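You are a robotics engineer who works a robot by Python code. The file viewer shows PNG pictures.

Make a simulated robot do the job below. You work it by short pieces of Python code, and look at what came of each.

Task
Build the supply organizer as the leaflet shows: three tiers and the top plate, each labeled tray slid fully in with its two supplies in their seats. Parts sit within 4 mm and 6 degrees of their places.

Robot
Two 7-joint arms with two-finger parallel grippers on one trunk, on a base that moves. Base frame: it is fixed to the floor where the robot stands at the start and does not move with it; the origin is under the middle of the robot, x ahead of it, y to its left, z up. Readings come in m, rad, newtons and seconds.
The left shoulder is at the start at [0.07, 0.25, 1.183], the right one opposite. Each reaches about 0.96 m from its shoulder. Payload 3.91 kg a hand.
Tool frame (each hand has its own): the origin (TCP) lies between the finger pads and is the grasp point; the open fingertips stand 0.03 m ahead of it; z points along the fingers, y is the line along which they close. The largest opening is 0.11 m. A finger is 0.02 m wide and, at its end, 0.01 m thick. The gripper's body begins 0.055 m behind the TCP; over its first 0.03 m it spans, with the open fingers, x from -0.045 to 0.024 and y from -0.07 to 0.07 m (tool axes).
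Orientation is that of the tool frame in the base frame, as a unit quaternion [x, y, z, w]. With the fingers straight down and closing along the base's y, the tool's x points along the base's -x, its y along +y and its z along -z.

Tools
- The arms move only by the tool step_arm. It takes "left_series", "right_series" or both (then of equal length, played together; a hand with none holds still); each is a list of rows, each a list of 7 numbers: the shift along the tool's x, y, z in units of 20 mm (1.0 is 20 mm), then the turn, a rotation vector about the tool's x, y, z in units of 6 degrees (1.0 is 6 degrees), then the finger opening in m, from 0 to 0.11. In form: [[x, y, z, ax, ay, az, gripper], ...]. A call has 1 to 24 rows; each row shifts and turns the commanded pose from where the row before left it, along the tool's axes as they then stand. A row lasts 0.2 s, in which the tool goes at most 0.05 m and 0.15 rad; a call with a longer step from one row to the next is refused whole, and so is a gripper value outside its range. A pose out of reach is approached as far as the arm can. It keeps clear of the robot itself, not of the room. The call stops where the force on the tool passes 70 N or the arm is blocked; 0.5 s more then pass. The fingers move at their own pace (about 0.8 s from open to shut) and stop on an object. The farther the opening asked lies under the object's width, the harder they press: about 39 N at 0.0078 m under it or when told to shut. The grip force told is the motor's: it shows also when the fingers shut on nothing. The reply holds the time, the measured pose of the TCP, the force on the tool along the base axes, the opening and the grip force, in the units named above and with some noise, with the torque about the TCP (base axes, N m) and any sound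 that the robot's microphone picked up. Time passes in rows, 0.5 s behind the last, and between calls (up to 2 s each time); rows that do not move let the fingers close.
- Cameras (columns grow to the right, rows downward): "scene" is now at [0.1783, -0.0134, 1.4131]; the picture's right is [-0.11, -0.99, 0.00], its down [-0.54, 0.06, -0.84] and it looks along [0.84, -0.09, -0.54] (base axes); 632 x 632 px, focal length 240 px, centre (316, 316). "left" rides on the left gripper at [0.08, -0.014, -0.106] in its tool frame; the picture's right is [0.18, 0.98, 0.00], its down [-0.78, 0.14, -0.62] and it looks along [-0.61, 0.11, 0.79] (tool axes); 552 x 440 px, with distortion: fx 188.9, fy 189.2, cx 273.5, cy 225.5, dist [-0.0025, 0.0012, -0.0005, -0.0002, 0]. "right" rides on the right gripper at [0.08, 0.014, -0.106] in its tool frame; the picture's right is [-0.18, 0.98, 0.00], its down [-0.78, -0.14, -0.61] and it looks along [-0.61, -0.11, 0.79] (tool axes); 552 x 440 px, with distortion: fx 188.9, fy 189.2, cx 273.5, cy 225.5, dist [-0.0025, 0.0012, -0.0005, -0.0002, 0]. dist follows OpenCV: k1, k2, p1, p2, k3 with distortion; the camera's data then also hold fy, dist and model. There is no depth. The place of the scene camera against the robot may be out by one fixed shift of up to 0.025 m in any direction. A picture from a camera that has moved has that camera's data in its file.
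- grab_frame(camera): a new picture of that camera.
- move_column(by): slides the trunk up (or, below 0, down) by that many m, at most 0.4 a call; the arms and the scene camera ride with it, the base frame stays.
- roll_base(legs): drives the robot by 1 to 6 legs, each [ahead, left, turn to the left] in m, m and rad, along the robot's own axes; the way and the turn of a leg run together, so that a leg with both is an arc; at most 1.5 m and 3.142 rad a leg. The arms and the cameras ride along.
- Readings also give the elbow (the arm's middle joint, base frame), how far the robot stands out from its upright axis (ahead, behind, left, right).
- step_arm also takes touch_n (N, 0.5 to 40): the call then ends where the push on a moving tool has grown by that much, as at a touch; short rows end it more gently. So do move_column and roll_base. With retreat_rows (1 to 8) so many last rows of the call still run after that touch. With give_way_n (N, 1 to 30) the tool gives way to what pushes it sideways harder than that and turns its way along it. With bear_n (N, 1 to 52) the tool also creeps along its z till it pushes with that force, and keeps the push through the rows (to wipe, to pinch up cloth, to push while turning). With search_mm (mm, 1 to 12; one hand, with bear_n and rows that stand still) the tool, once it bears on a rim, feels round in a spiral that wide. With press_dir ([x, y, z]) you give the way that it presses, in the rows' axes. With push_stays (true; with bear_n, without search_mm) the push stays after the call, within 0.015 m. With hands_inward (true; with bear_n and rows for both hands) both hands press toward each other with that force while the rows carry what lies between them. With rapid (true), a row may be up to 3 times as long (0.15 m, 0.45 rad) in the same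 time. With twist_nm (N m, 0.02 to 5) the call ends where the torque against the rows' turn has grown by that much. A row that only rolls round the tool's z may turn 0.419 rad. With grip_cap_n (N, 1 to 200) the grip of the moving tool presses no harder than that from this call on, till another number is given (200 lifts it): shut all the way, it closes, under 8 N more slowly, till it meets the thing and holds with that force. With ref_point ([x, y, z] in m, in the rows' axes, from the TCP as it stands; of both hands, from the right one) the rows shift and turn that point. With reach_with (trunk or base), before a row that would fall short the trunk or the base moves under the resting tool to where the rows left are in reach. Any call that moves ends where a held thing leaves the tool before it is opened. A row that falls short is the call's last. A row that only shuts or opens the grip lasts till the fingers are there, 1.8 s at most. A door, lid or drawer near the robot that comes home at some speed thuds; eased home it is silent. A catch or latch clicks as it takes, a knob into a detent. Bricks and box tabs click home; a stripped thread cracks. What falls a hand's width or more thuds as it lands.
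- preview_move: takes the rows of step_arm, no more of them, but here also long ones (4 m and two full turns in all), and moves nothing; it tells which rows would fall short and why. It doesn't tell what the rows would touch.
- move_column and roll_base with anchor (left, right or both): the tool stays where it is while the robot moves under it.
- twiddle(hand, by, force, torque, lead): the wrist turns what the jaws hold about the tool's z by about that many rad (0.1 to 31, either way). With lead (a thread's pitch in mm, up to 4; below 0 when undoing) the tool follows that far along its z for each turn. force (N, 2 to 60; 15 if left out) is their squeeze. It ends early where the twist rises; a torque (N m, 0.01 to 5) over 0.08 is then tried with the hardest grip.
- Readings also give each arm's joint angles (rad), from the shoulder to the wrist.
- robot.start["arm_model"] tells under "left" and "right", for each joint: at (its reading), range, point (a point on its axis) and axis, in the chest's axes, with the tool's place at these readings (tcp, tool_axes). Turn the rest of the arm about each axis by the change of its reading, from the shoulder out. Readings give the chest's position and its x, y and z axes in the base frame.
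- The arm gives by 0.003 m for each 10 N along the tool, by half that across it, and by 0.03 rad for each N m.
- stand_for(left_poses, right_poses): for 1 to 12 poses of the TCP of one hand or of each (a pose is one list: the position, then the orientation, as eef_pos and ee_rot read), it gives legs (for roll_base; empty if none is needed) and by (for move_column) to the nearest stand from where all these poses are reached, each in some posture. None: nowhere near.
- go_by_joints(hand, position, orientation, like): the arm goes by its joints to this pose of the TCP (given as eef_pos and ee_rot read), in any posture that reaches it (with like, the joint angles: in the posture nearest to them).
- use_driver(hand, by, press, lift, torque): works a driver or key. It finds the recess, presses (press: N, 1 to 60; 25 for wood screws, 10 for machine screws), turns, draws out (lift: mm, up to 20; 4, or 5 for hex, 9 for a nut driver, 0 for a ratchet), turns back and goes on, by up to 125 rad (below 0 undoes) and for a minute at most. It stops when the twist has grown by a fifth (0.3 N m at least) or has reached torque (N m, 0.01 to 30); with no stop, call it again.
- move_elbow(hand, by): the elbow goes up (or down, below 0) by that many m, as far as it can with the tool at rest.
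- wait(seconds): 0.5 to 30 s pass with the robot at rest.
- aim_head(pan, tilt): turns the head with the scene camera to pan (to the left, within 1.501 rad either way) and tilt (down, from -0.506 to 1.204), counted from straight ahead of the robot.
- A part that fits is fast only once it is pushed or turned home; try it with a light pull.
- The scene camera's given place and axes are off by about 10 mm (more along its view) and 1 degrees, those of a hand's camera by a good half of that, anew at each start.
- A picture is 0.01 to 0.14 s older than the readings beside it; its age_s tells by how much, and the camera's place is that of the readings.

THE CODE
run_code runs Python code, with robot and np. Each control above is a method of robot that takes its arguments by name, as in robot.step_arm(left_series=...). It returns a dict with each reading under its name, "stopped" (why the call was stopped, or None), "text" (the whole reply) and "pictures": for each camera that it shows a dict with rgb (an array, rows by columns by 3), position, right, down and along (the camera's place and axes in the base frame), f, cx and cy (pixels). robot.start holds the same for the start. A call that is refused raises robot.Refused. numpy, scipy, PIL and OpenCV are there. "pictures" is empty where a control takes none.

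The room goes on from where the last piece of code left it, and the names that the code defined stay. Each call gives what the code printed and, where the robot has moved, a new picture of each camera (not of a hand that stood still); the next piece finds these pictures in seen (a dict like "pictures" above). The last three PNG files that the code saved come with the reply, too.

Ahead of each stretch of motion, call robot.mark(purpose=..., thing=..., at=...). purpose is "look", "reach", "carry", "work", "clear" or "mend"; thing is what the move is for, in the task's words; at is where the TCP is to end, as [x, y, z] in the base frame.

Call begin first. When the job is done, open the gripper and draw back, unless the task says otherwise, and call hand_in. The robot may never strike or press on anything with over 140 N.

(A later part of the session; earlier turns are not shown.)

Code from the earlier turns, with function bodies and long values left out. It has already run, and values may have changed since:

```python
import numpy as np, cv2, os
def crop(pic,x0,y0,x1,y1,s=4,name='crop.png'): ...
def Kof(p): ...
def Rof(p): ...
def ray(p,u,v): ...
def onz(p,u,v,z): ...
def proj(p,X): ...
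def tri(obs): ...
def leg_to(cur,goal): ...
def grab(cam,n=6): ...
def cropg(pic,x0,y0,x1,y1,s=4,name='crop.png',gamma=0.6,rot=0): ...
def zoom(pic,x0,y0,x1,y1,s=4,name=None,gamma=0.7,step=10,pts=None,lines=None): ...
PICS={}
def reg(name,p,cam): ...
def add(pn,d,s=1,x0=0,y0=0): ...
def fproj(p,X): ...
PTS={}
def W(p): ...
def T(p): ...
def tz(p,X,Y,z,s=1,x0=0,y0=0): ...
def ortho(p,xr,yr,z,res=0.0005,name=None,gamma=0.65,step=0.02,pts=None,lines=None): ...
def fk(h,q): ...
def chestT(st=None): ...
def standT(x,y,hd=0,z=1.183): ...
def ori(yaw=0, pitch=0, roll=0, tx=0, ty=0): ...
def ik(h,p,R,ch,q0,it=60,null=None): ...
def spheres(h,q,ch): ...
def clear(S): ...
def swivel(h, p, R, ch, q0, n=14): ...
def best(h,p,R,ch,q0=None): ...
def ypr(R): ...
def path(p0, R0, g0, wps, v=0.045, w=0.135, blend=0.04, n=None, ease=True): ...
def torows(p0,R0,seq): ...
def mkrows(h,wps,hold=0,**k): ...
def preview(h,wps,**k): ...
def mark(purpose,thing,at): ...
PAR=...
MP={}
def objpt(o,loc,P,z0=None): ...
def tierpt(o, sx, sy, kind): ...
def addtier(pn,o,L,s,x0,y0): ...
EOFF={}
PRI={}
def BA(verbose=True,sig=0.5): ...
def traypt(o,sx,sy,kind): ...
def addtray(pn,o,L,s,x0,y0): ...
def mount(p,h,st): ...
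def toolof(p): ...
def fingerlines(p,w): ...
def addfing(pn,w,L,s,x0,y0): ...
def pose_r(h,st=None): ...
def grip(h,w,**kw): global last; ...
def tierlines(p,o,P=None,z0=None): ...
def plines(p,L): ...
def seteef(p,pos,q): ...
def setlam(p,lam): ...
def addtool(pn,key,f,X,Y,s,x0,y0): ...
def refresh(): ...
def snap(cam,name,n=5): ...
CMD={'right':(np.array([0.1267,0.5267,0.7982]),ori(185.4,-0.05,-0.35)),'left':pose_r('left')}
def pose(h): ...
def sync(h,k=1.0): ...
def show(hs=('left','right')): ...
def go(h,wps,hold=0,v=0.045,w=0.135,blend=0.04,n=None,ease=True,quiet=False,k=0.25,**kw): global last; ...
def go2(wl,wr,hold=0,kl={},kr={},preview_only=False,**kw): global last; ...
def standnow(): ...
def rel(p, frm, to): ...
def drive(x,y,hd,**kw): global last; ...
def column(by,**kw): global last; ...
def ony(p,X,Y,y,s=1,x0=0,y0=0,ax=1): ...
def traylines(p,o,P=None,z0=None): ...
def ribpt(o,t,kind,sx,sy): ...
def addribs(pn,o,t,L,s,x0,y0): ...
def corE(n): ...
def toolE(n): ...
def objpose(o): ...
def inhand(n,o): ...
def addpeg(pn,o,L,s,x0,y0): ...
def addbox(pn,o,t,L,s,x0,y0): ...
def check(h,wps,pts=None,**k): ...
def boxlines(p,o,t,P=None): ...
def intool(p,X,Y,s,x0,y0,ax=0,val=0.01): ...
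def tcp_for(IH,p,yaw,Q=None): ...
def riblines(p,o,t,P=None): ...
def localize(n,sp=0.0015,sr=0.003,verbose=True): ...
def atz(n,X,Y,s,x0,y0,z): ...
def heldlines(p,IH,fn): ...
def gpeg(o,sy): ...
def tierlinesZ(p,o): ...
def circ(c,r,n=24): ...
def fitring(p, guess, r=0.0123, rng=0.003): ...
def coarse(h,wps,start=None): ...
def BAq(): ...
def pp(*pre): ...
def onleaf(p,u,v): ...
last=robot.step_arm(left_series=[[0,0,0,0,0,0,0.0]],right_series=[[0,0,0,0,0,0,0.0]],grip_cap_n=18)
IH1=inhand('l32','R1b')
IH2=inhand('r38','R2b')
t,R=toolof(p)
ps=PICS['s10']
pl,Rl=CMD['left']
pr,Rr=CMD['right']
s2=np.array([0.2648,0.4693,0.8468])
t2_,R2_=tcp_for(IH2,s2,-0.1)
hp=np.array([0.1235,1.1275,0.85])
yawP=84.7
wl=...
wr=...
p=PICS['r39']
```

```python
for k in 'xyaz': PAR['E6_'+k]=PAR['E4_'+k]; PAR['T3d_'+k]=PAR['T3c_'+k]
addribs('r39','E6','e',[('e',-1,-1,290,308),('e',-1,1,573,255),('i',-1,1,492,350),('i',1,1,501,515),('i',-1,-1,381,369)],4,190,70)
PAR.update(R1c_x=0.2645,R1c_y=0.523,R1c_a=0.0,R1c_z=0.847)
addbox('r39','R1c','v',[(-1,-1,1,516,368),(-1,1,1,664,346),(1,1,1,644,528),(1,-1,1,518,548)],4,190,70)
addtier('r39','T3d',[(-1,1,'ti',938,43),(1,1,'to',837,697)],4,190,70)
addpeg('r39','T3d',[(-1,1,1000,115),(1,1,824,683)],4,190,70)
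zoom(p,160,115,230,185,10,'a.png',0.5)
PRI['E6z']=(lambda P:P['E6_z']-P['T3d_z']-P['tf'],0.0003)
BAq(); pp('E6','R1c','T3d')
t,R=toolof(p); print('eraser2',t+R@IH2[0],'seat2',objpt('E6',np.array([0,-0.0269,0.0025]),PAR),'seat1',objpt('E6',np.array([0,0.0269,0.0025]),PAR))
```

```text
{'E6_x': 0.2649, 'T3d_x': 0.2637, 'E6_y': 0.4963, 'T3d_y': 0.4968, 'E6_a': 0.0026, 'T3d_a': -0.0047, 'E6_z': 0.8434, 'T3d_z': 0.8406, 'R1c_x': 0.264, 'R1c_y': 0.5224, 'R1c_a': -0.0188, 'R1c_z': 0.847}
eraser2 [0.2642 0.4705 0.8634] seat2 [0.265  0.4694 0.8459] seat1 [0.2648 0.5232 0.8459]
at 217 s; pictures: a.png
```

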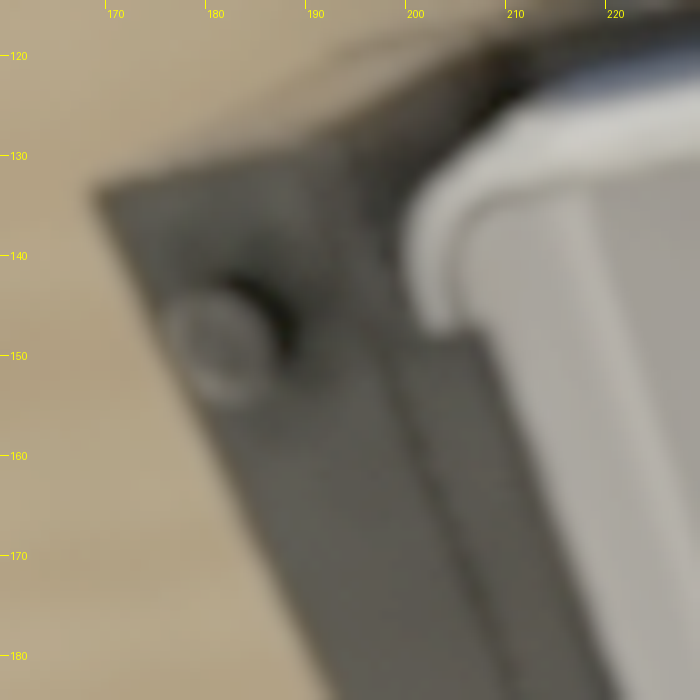

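```python
s2=objpt('E6',np.array([0,-0.0269,0.0025]),PAR); t2_,R2_=tcp_for(IH2,s2,0.0); print(t2_,CMD['right'][0])
t2_=t2_+[0.0002,-0.0003,0]
r=go('right',[(t2_+[0,0,0.009],R2_,None),(t2_+[0,0,-0.0015],R2_,None)],hold=1,v=0.003,touch_n=4,blend=0.003)
snap('right','r40'); p=PICS['r40']
t,R=toolof(p); print('eraser now',t+R@IH2[0], np.degrees(np.arctan2((R@IH2[1])[1,0],(R@IH2[1])[0,0])))
zoom(p,200,110,400,270,5,'a.png',0.7)
zoom(p,200,110,400,270,5,'b.png',0.7,lines=riblines(p,'E6','e')+heldlines(p,IH2,lambda p,o,P:boxlines(p,o,'v',P))+boxlines(p,'R1c','v'))
```

```text
[0.2659 0.47   0.8844] [0.2656 0.4702 0.903 ]
right p [0.2642 0.4689 0.8854] ypr [ 0.6   0.09 -0.35] err mm [-1.9 -0.8  2.5] w 0.0256 gf 19.4 F [ 0.5  0.1 -0.5] M [ 0.01  0.02 -0.01] q [ 0.74  0.27 -1.24  1.65  0.78 -1.66  1.19] elb [0.114 0.129 1.062] clr [0.149 0.156 0.275]
t 219.0 stopped stopped in row 8 (right hand): the force on the tool changed by as much as was asked; the commanded pose now lies on the row's line, as far along as the tool got ["right joints allow a turn about the tool's z of: [2.443, -4.538]", "stopped in row 8 (right hand): the force on the tool changed by as much as was asked; the commanded pose now lies on the row's line, as far along as the tool got"] chest [-0.219  0.472  1.341]
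eraser now [0.2633 0.4686 0.8472] 0.3152935894574327
at 219 s; pictures: scene, right, a.png, b.png
```

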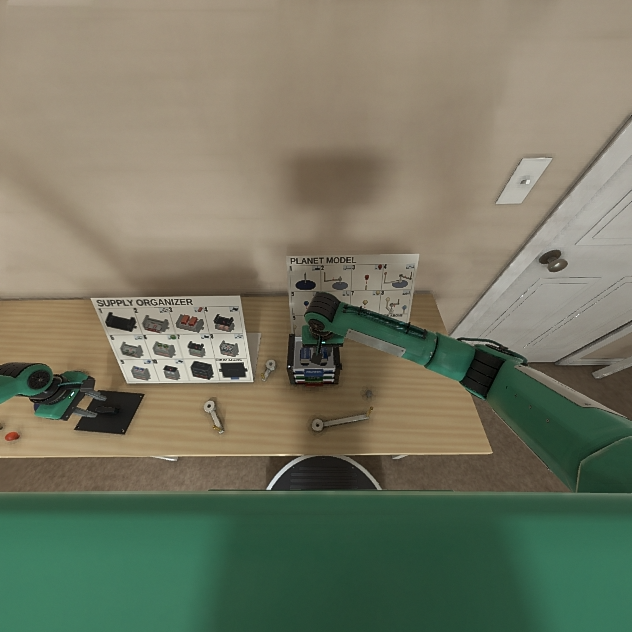

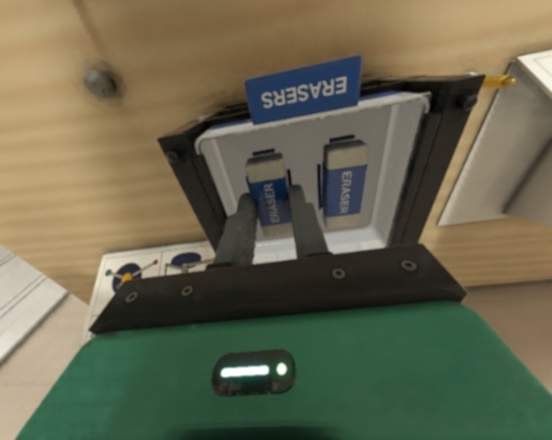

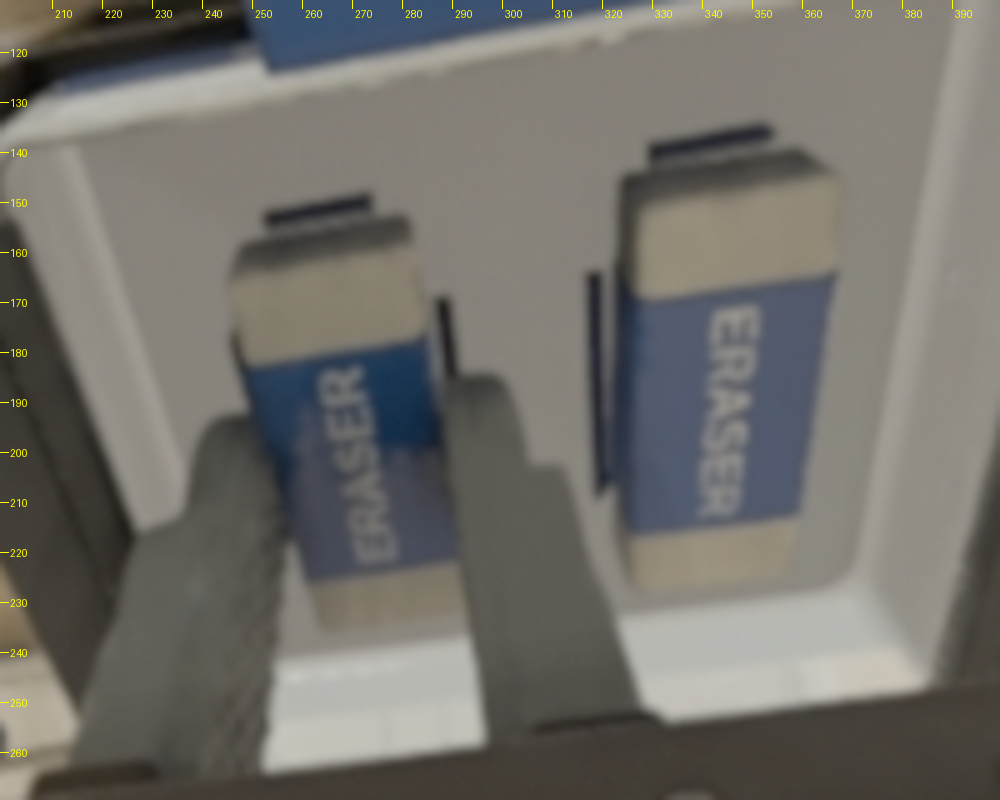

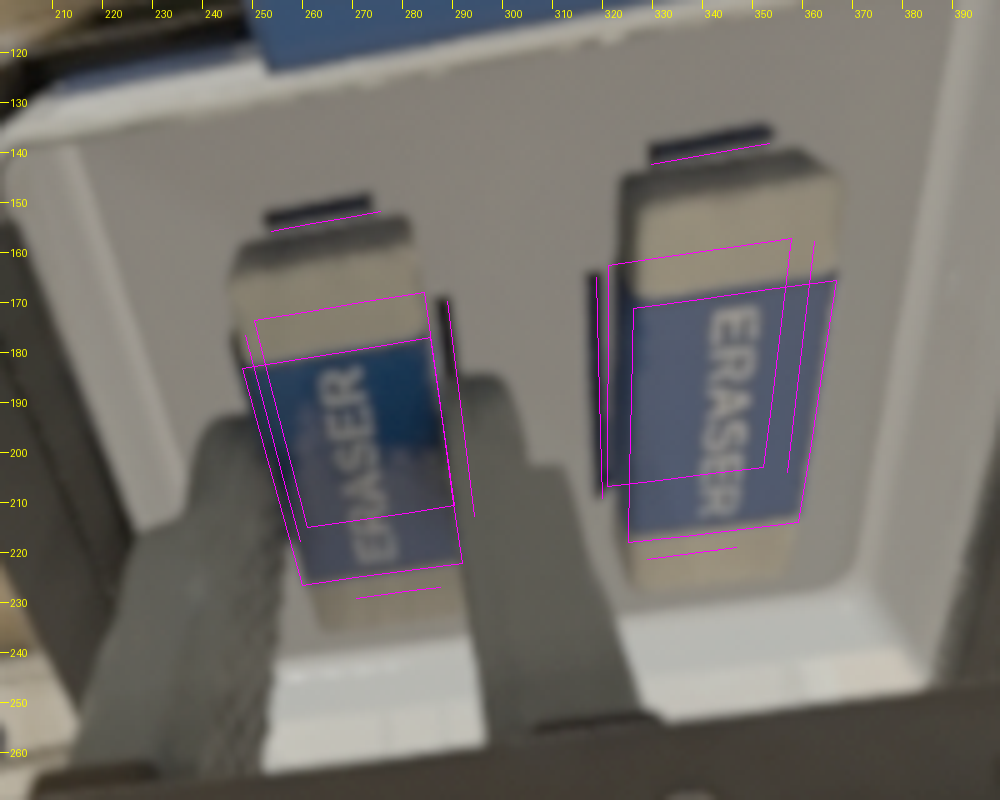

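```python
snap('left','l36'); p=PICS['l36']
zoom(p,200,55,380,250,5,'a.png',0.4)
zoom(p,250,135,305,225,10,'b.png',0.35)
zoom(p,205,60,375,125,6,'c.png',0.4)
```

```text
at 219 s; pictures: a.png, b.png, c.png
```

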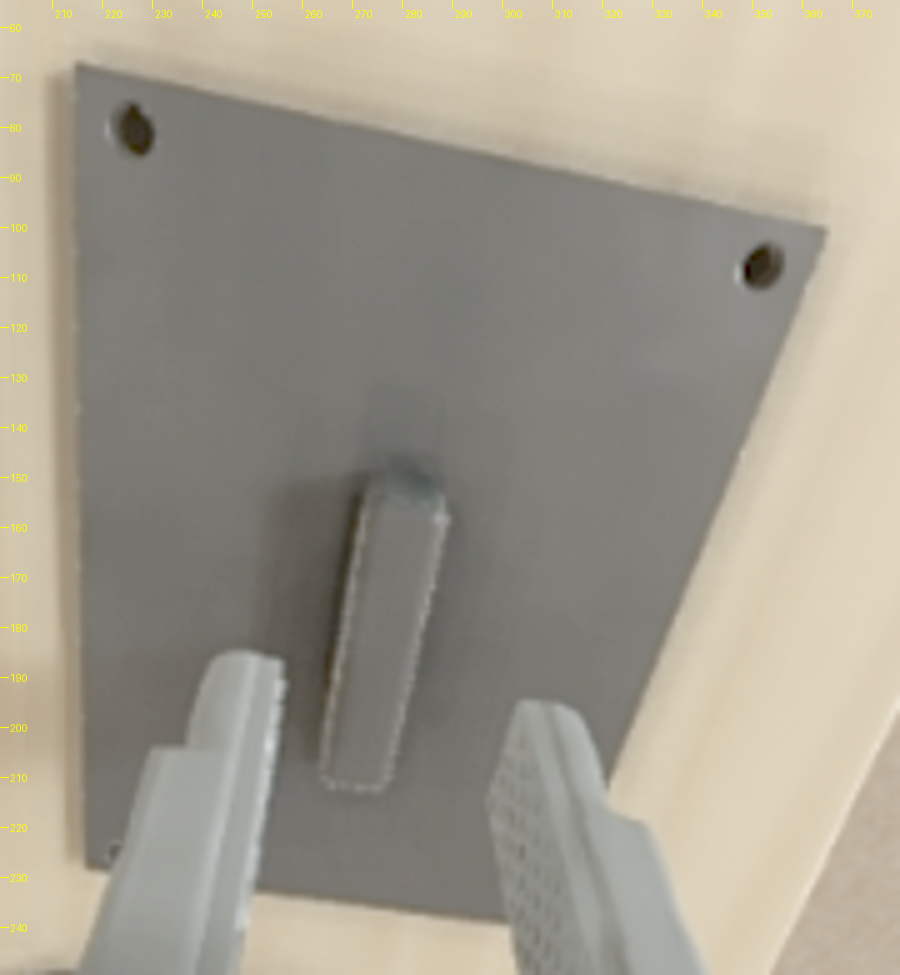

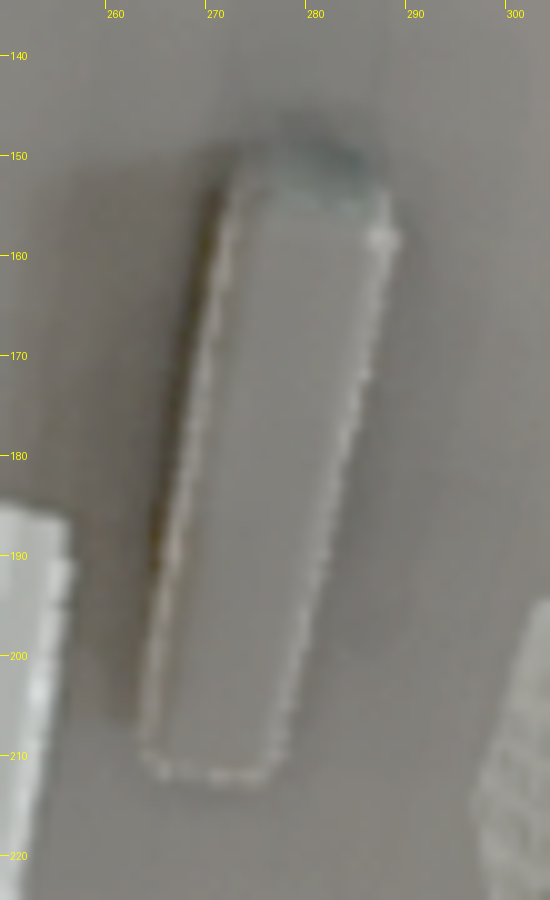

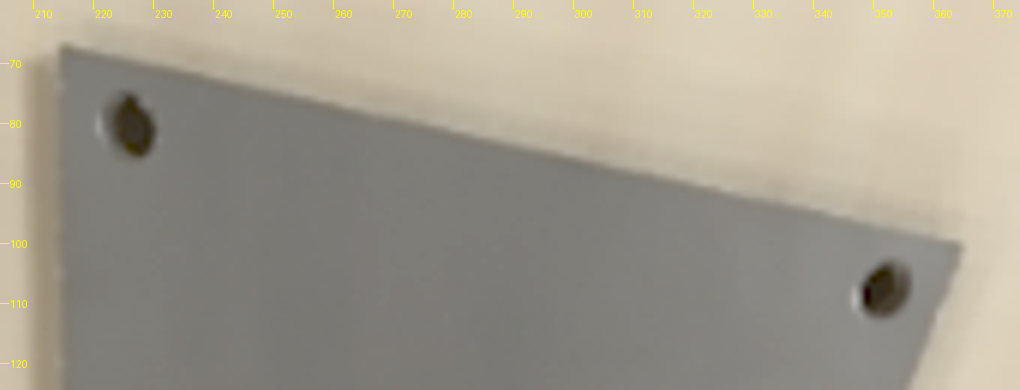

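```python
PAR.update(P_x=0.1235,P_y=1.1275,P_a=np.radians(-5.3),pL=0.1187,pW=0.1546,pH=0.004,hL=0.013,hW=0.056,hH=0.02,hox=0.0509,hoy=0.0709)
def addplate(pn,o,L,s,x0,y0):
    for kind,sx,sy,X,Y in L:
        k=f'{o}_{kind}_{sx}_{sy}'
        MP[k]={'c':lambda P,sx=sx,sy=sy:objpt(o,(sx*P['pL']/2,sy*P['pW']/2,P['pH']),P),
               'o':lambda P,sx=sx,sy=sy:objpt(o,(sx*P['hox'],sy*P['hoy'],P['pH']),P),
               'h':lambda P,sx=sx,sy=sy:objpt(o,(sx*P['hL']/2,sy*P['hW']/2,P['hH']),P)}[kind]
        add(pn,{k:(X,Y)},s,x0,y0)
def platelines(p,o,P=None):
    P=P or PAR; sq=[(1,1),(1,-1),(-1,-1),(-1,1),(1,1)]
    L=[[(a*P['pL']/2,b*P['pW']/2,P['pH']) for a,b in sq],[(a*P['hL']/2,b*P['hW']/2,P['hH']) for a,b in sq]]
    L+=[[(a*P['hox']+0.0038*np.cos(t),b*P['hoy']+0.0038*np.sin(t),P['pH']) for t in np.linspace(0,2*np.pi,13)] for a,b in sq[:4]]
    return plines(p,[[objpt(o,q,P) for q in l] for l in L])
addplate('l36','P',[('c',1,-1,75,62),('c',-1,-1,828,229),('c',1,1,85,868)],5,200,55)
addplate('l36','P',[('o',1,-1,127,124),('o',-1,-1,882,289)],6,205,60)
addplate('l36','P',[('h',1,-1,222,195),('h',-1,-1,402,222),('h',-1,1,280,785),('h',1,1,138,770)],10,250,135)
addplate('l24','P',[('c',-1,-1,740,203),('c',-1,1,546,818),('o',-1,-1,684,238),('h',1,-1,303,428),('h',-1,-1,400,432),('h',-1,1,345,675),('h',1,1,265,668)],12,230,180)
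addtier('r39','T3d',[(-1,-1,'to',86,188)],10,160,115); addpeg('r39','T3d',[(-1,-1,219,348)],10,160,115)
BAq(); pp('P_','pL','pW','pH','hL','hW','hH','ho','zt','peg','T3d','tW','tD')
zoom(p,200,55,380,250,5,'a.png',0.4,lines=platelines(p,'P'))
```

```text
{'zt': 0.7597, 'tW': 0.1546, 'tD': 0.1185, 'pegx': 0.0507, 'pegy': 0.0709, 'pegh': 0.0056, 'T3d_x': 0.2639, 'T3d_y': 0.4966, 'T3d_a': 0.0003, 'T3d_z': 0.8413, 'P_x': 0.1252, 'P_y': 1.13, 'P_a': -0.0889, 'pL': 0.1206, 'pW': 0.1571, 'pH': 0.0039, 'hL': 0.0155, 'hW': 0.0592, 'hH': 0.0241, 'hox': 0.0518, 'hoy': 0.0719}
at 219 s; pictures: a.png
```

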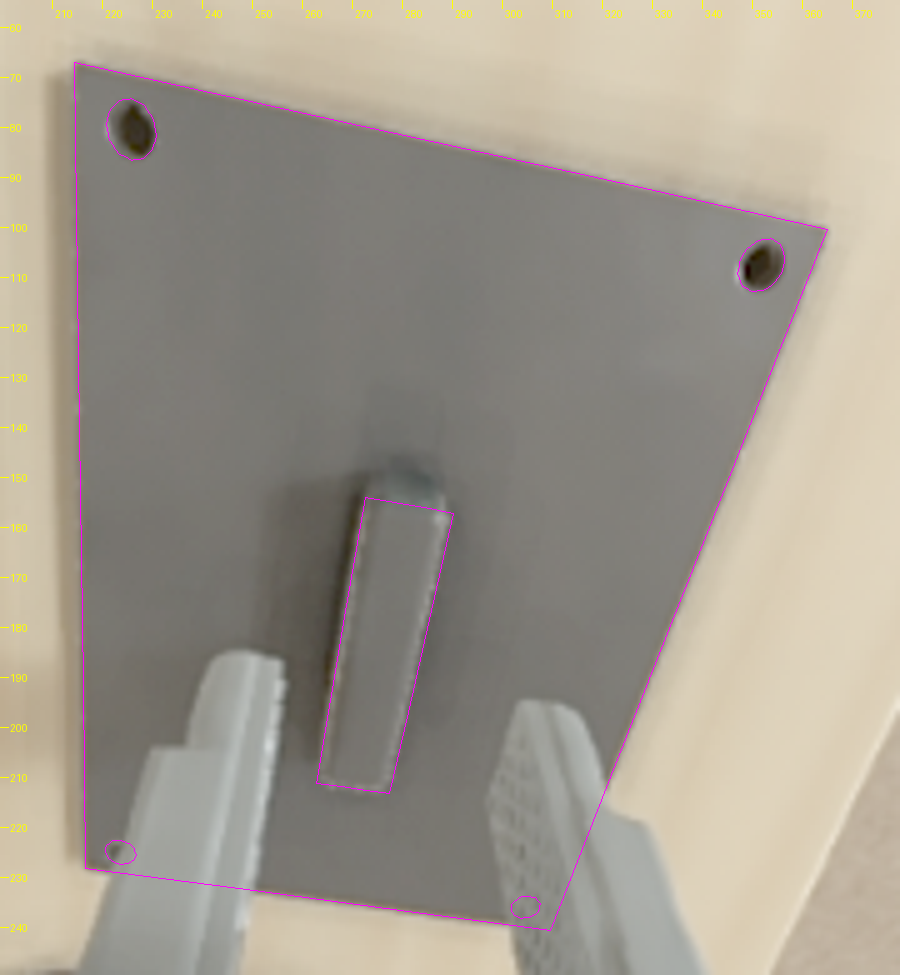

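```python
PRI['pL']=(lambda P:P['pL']-P['tD'],0.0002); PRI['pW']=(lambda P:P['pW']-P['tW'],0.0002)
PRI['hox']=(lambda P:P['hox']-P['pegx'],0.0001); PRI['hoy']=(lambda P:P['hoy']-P['pegy'],0.0001)
BAq(); pp('P_','pL','pW','pH','hL','hW','hH','ho','zt')
gP=objpt('P',np.array([0,0,PAR['pH']+0.0355]),PAR); yawP=np.degrees(PAR['P_a'])+90; print(gP,yawP)
pr,Rr=CMD['right']
wr=[(np.array([pr[0],pr[1],0.945]),None,0.033),(np.array([0.22,0.33,0.975]),None,0.04),(np.array([0.17,0.20,0.98]),None,0.045)]
wl=[(np.array([gP[0],gP[1],0.828]),ori(yawP,0,0),0.036),(gP,ori(yawP,0,0),0.036)]
check('right',wr); coarse('right',wr); check('left',wl); coarse('left',wl)
```

```text
{'zt': 0.7597, 'P_x': 0.1252, 'P_y': 1.1285, 'P_a': -0.089, 'pL': 0.1186, 'pW': 0.1546, 'pH': 0.007, 'hL': 0.0153, 'hW': 0.0583, 'hH': 0.0265, 'hox': 0.0507, 'hoy': 0.0709}
[0.1252 1.1285 0.8022] 84.89966926092275
9 rows; min clr [0.152 0.145 0.273] at [0 0 0] ik True q [ 0.59  1.03 -1.    2.25  1.02 -1.61  1.05]
every row is in reach
2 rows; min clr [0.051 0.523 0.388] at [1 1 1] ik True q [-0.05  1.38 -0.72  1.45  1.42 -0.8   1.49]
every row is in reach
at 219 s; pictures: scene
```

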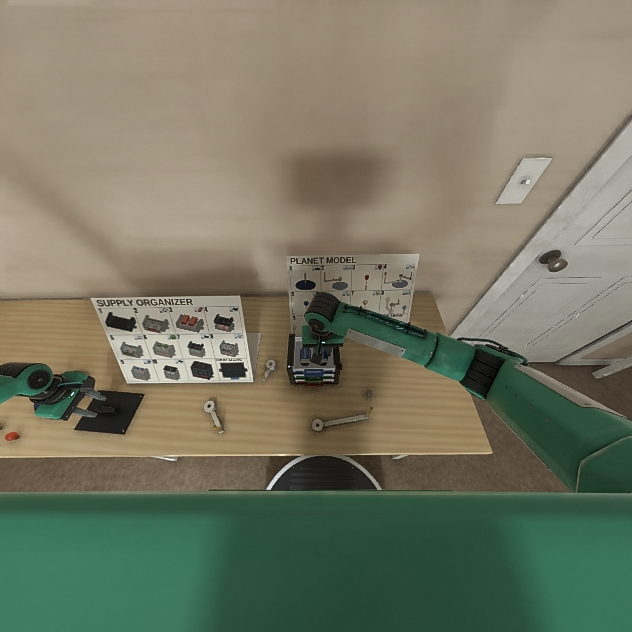

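```python
wr=[(np.array([pr[0],pr[1],0.94]),None,0.033),(np.array([0.225,0.35,0.95]),None,0.04),(np.array([0.17,0.21,0.95]),None,0.045)]
mark('clear','eraser 2',wr[-1][0])
r=grip('right',0.033)
mark('reach','top plate (left hand), while the right draws back',gP)
r=go2(wl,wr,hold=1,kr=dict(blend=0.02))
snap('scene','s15'); snap('right','r41'); snap('left','l37')
ps=PICS['s15']; zoom(ps,275,320,355,395,12,'c.png',0.6)
p=PICS['l37']; zoom(p,180,40,420,280,4,'a.png',0.4,lines=platelines(p,'P'))
```

```text
right p [0.2641 0.4687 0.8854] ypr [ 0.6  -0.06 -0.32] err mm [-0.1 -0.2  0. ] w 0.0327 gf 0.0 F [-0.1  0.6  0.7] M [-0.   -0.01  0.03] q [ 0.74  0.27 -1.24  1.65  0.78 -1.66  1.19] elb [0.114 0.129 1.062] clr [0.149 0.156 0.275]
  meanF [ 0.23 -0.12 -0.07]
t 219.5 stopped None ["right joints allow a turn about the tool's z of: [2.443, -4.538]"] chest [-0.22   0.472  1.341]
left p [0.1247 1.127  0.8003] ypr [84.75 -0.    0.  ] err mm [-0.5 -1.6 -1.9] w 0.0356 gf 0.1 F [-1.2  0.3 -0.3] M [-0.   -0.03  0.  ] q [-0.05  1.39 -0.72  1.45  1.43 -0.78  1.49] elb [-0.14   1.111  1.253] clr [0.059 0.524 0.393]
right p [0.1708 0.2123 0.9499] ypr [0.34 0.25 0.03] err mm [ 0.8  2.3 -0.1] w 0.0448 gf 0.0 F [ 0.3 -0.5 -0.3] M [ 0.01 -0.01 -0.01] q [ 0.57  0.99 -1.05  2.22  0.96 -1.57  1.07] elb [-0.02  -0.106  1.15 ] clr [0.43  0.271 0.373]
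t 221.9 stopped None ["left joints allow a turn about the tool's z of: [4.363, -1.396]", "right joints allow a turn about the tool's z of: [2.269, -4.189]"] chest [-0.221  0.471  1.341]
at 222 s; pictures: scene, right, left, c.png, a.png
```

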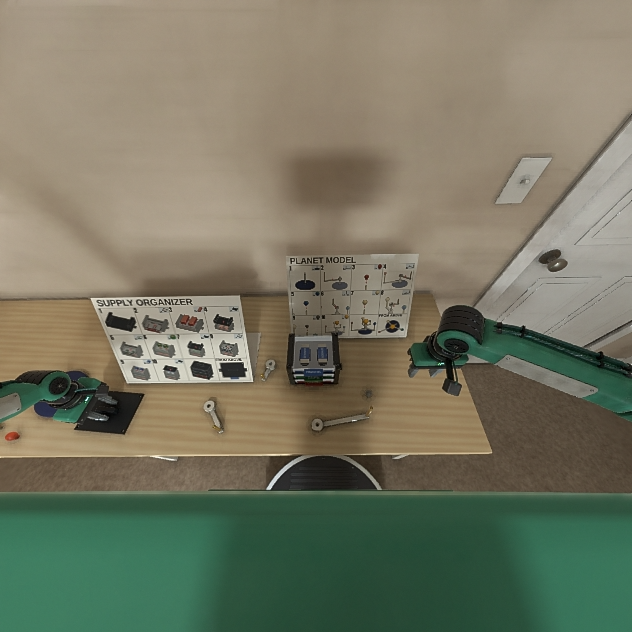

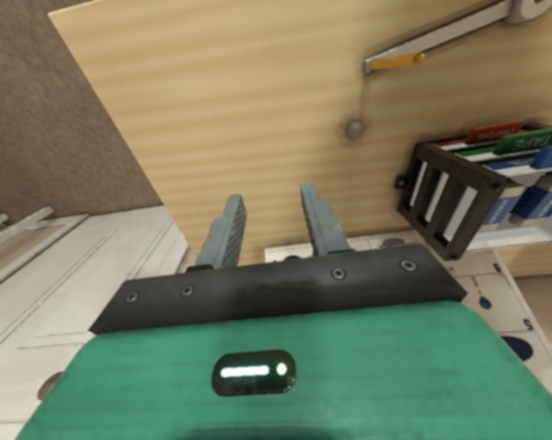

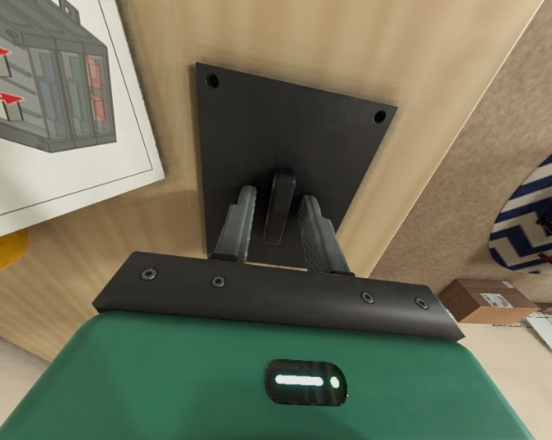

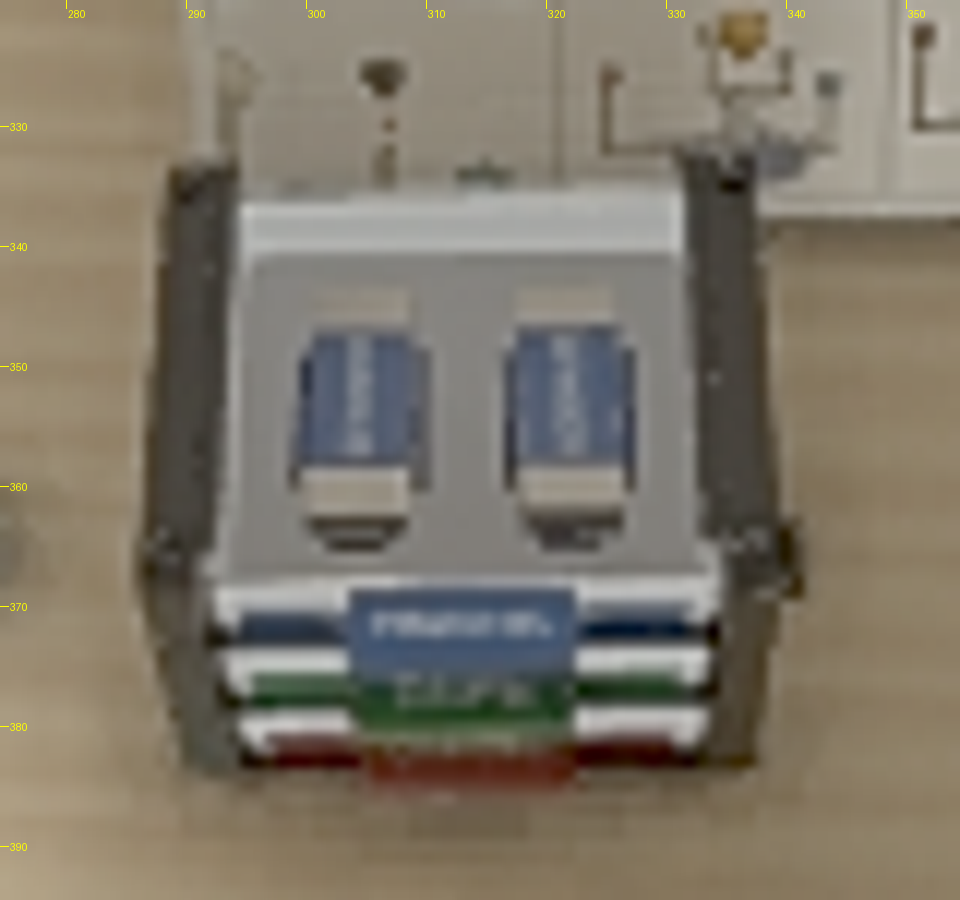

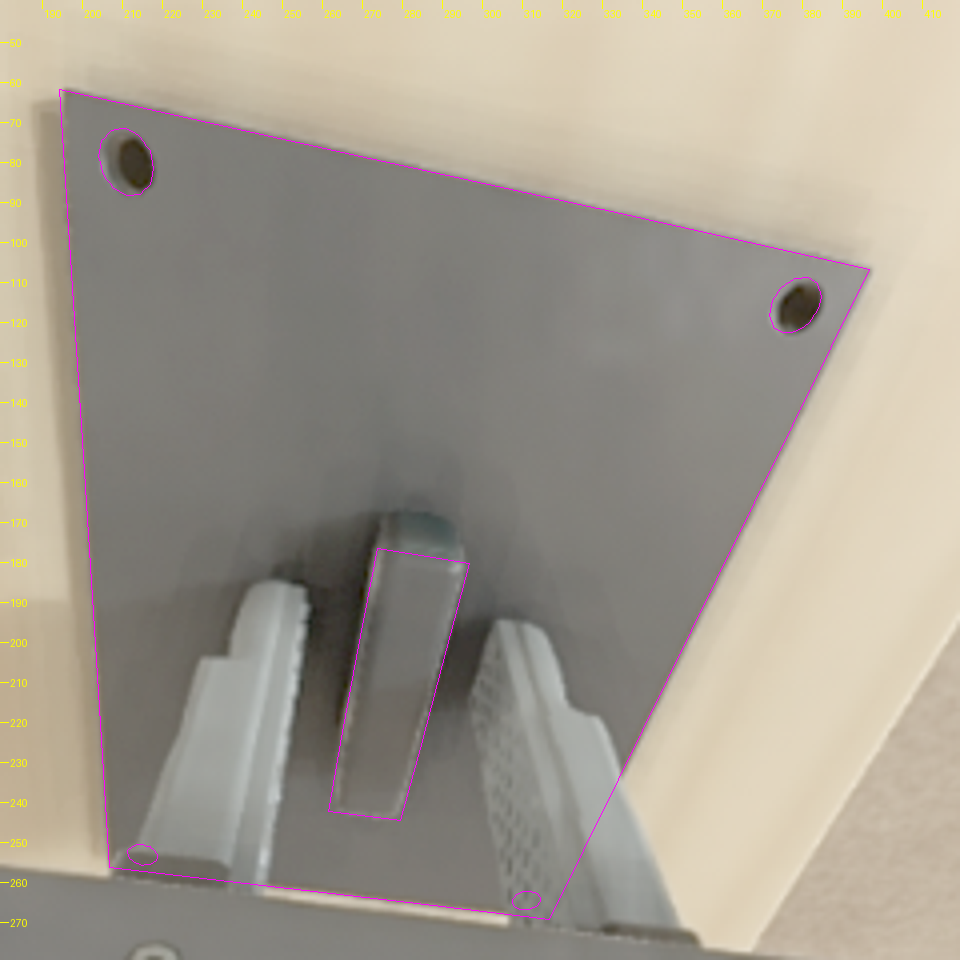

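```python
r=grip('left',0.0,grip_cap_n=200)
snap('left','l38'); p=PICS['l38']
zoom(p,185,50,255,110,12,'a.png',0.4)
zoom(p,345,85,410,145,12,'b.png',0.4)
zoom(p,190,150,350,280,6,'c.png',0.4,lines=platelines(p,'P'))
```

```text
left p [0.1244 1.1276 0.8001] ypr [84.75 -0.11  0.02] err mm [-0.7 -0.5 -1.6] w 0.0132 gf 39.6 F [-0.8  0.9  0.2] M [0.11 0.05 0.02] q [-0.05  1.39 -0.72  1.45  1.43 -0.79  1.49] elb [-0.138  1.11   1.254] clr [0.06  0.526 0.393]
  meanF [-0.04  0.11  0.11]
t 222.5 stopped None ["left joints allow a turn about the tool's z of: [4.363, -1.396]"] chest [-0.221  0.471  1.341]
at 223 s; pictures: scene, left, a.png, b.png, c.png
```

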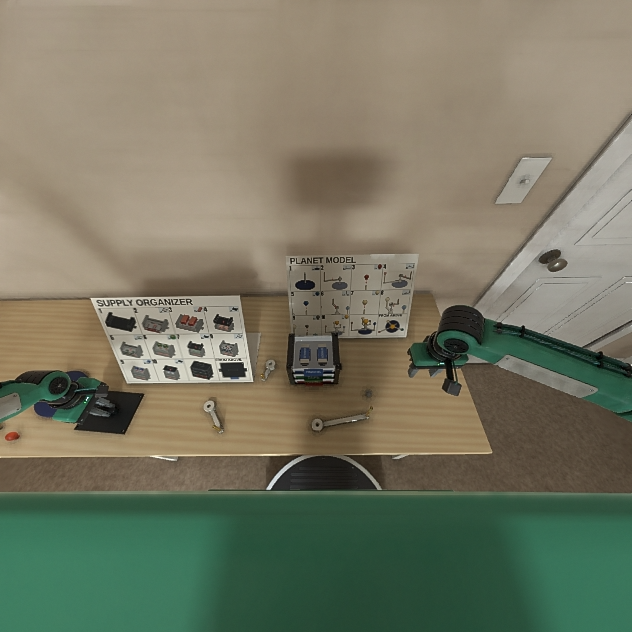

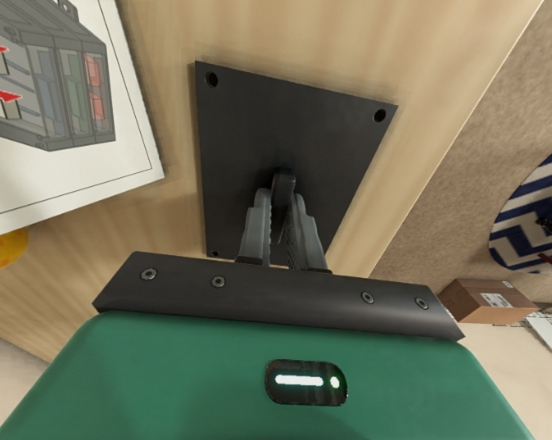

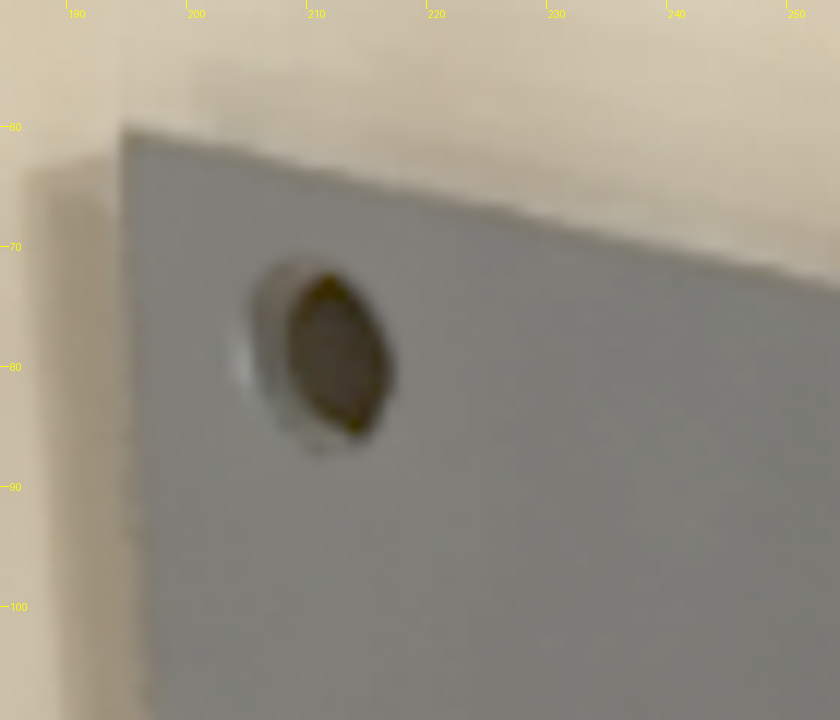

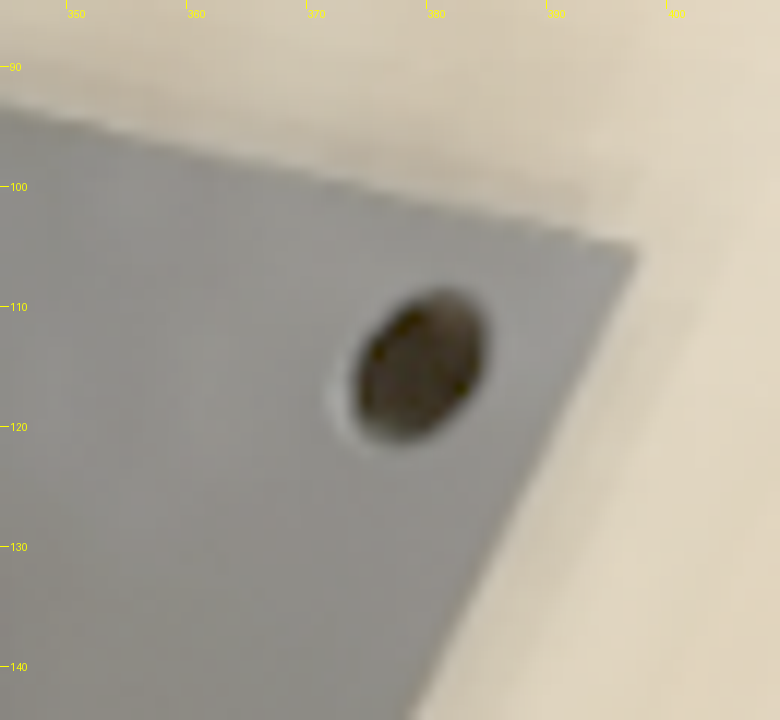

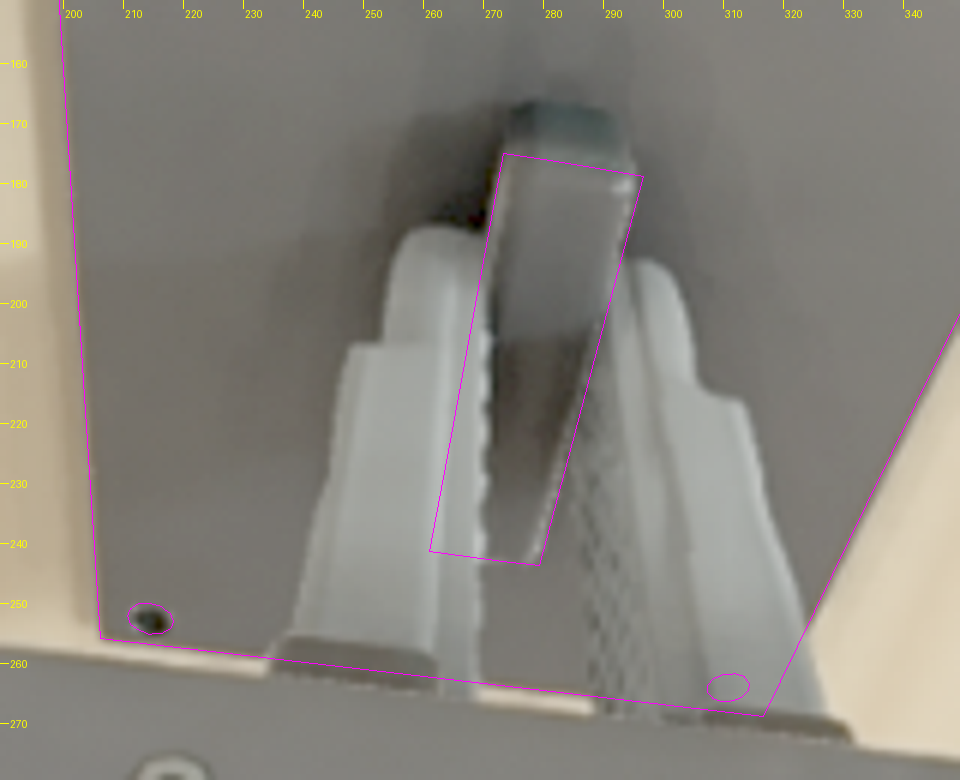

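```python
for k in 'xya': PAR['P2_'+k]=PAR['P_'+k]
addplate('l38','P2',[('c',1,-1,118,124),('o',1,-1,318,356)],12,185,50)
addplate('l38','P2',[('c',-1,-1,642,247),('o',-1,-1,414,368)],12,345,85)
addplate('l38','P2',[('c',1,1,101,640),('o',1,1,150,619)],6,190,150)
BAq(); pp('P_','P2','pH','T3','zt'); print(EOFF['l38'])
IHP=inhand('l38','P2'); print(IHP)
posP=np.array([0.2638,0.4965,0.8413+PAR['tH']])
tP,RP=tcp_for(IHP,posP,0.0); print(tP,RP)
pl,Rl=CMD['left']
wl=[(np.array([pl[0]-0.002,pl[1]-0.003,0.87]),None,None),(np.array([0.125,1.03,0.94]),None,None),(np.array([0.15,0.70,0.955]),RP,None),(np.array([tP[0]-0.008,tP[1]+0.02,0.952]),RP,None),(tP+[0,0,0.0135],RP,None)]
pts_=[[*(IHP[0]+IHP[1]@np.array([sx*0.0595,sy*0.0775,z])),0.002] for sx in(-1,1) for sy in (-1,0,1) for z in (0,0.007)]
check('left',wl,pts=pts_,blend=0.03); coarse('left',wl+[(tP,RP,None)])
```

```text
{'zt': 0.7597, 'T3_x': 0.2639, 'T3_y': 0.4975, 'T3_a': 0.0002, 'T3_z': 0.8413, 'T3b_x': 0.2644, 'T3b_y': 0.4968, 'T3b_a': 0.0008, 'T3b_z': 0.8415, 'T3c_x': 0.2638, 'T3c_y': 0.4958, 'T3c_a': -0.0032, 'T3c_z': 0.8413, 'T3d_x': 0.2639, 'T3d_y': 0.4966, 'T3d_a': 0.0003, 'T3d_z': 0.8413, 'P_x': 0.1252, 'P_y': 1.1285, 'P_a': -0.089, 'pH': 0.0071, 'P2_x': 0.1248, 'P2_y': 1.1288, 'P2_a': -0.0896}
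[-0.     -0.0001  0.0001 -0.     -0.0001 -0.0001]
(array([-0.0014, -0.0003,  0.0406]), array([[-0.0009, -1.    ,  0.0013],
       [-1.    ,  0.0009,  0.0003],
       [-0.0003, -0.0013, -1.    ]]))
[0.2635 0.4952 0.9225] [[-0.0009 -1.     -0.0003]
 [-1.      0.0009 -0.0013]
 [ 0.0013  0.0003 -1.    ]]
18 rows; min clr [0.032 0.109 0.25 ] at [ 0 17 17] ik True q [ 0.61  0.25 -0.97  1.76  0.67 -1.88  2.64]
every row is in reach
at 223 s; pictures: scene
```

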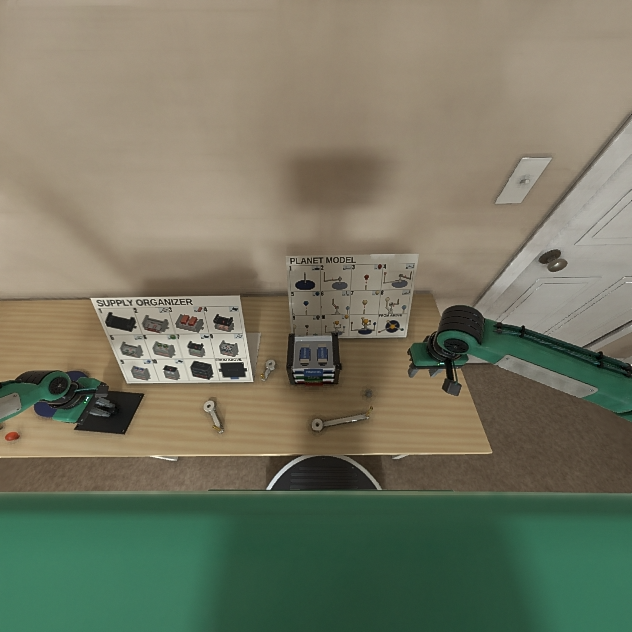

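```python
mark('carry','top plate',tP)
r=go('left',wl,hold=2,blend=0.03)
snap('left','l39'); snap('right','r42'); snap('scene','s16'); p=PICS['l39']
zoom(p,170,35,420,280,4,'a.png',0.4,lines=heldlines(p,IHP,platelines)+tierlines(p,'T3d'))
zoom(p,175,40,265,120,11,'b.png',0.4)
zoom(p,330,70,420,150,11,'c.png',0.4)
t,R=toolof(p); print('plate',t+R@IHP[0])
```

```text
left p [0.2629 0.4959 0.934 ] ypr [90.1  -0.22  0.04] err mm [-0.7  0.6 -2. ] w 0.0131 gf 39.0 F [-0.8 -0.4 -1.1] M [0.01 0.01 0.  ] q [ 0.61  0.27 -0.98  1.78  0.67 -1.87  2.65] elb [0.08  0.809 1.03 ] clr [0.153 0.149 0.256]
  meanF [-0.07 -0.34 -0.78]
t 227.3 stopped None ["left joints allow a turn about the tool's z of: [6.109, -0.524]"] chest [-0.22   0.468  1.342]
plate [0.2628 0.4964 0.8929]
at 227 s; pictures: scene, left, a.png, b.png, c.png
```

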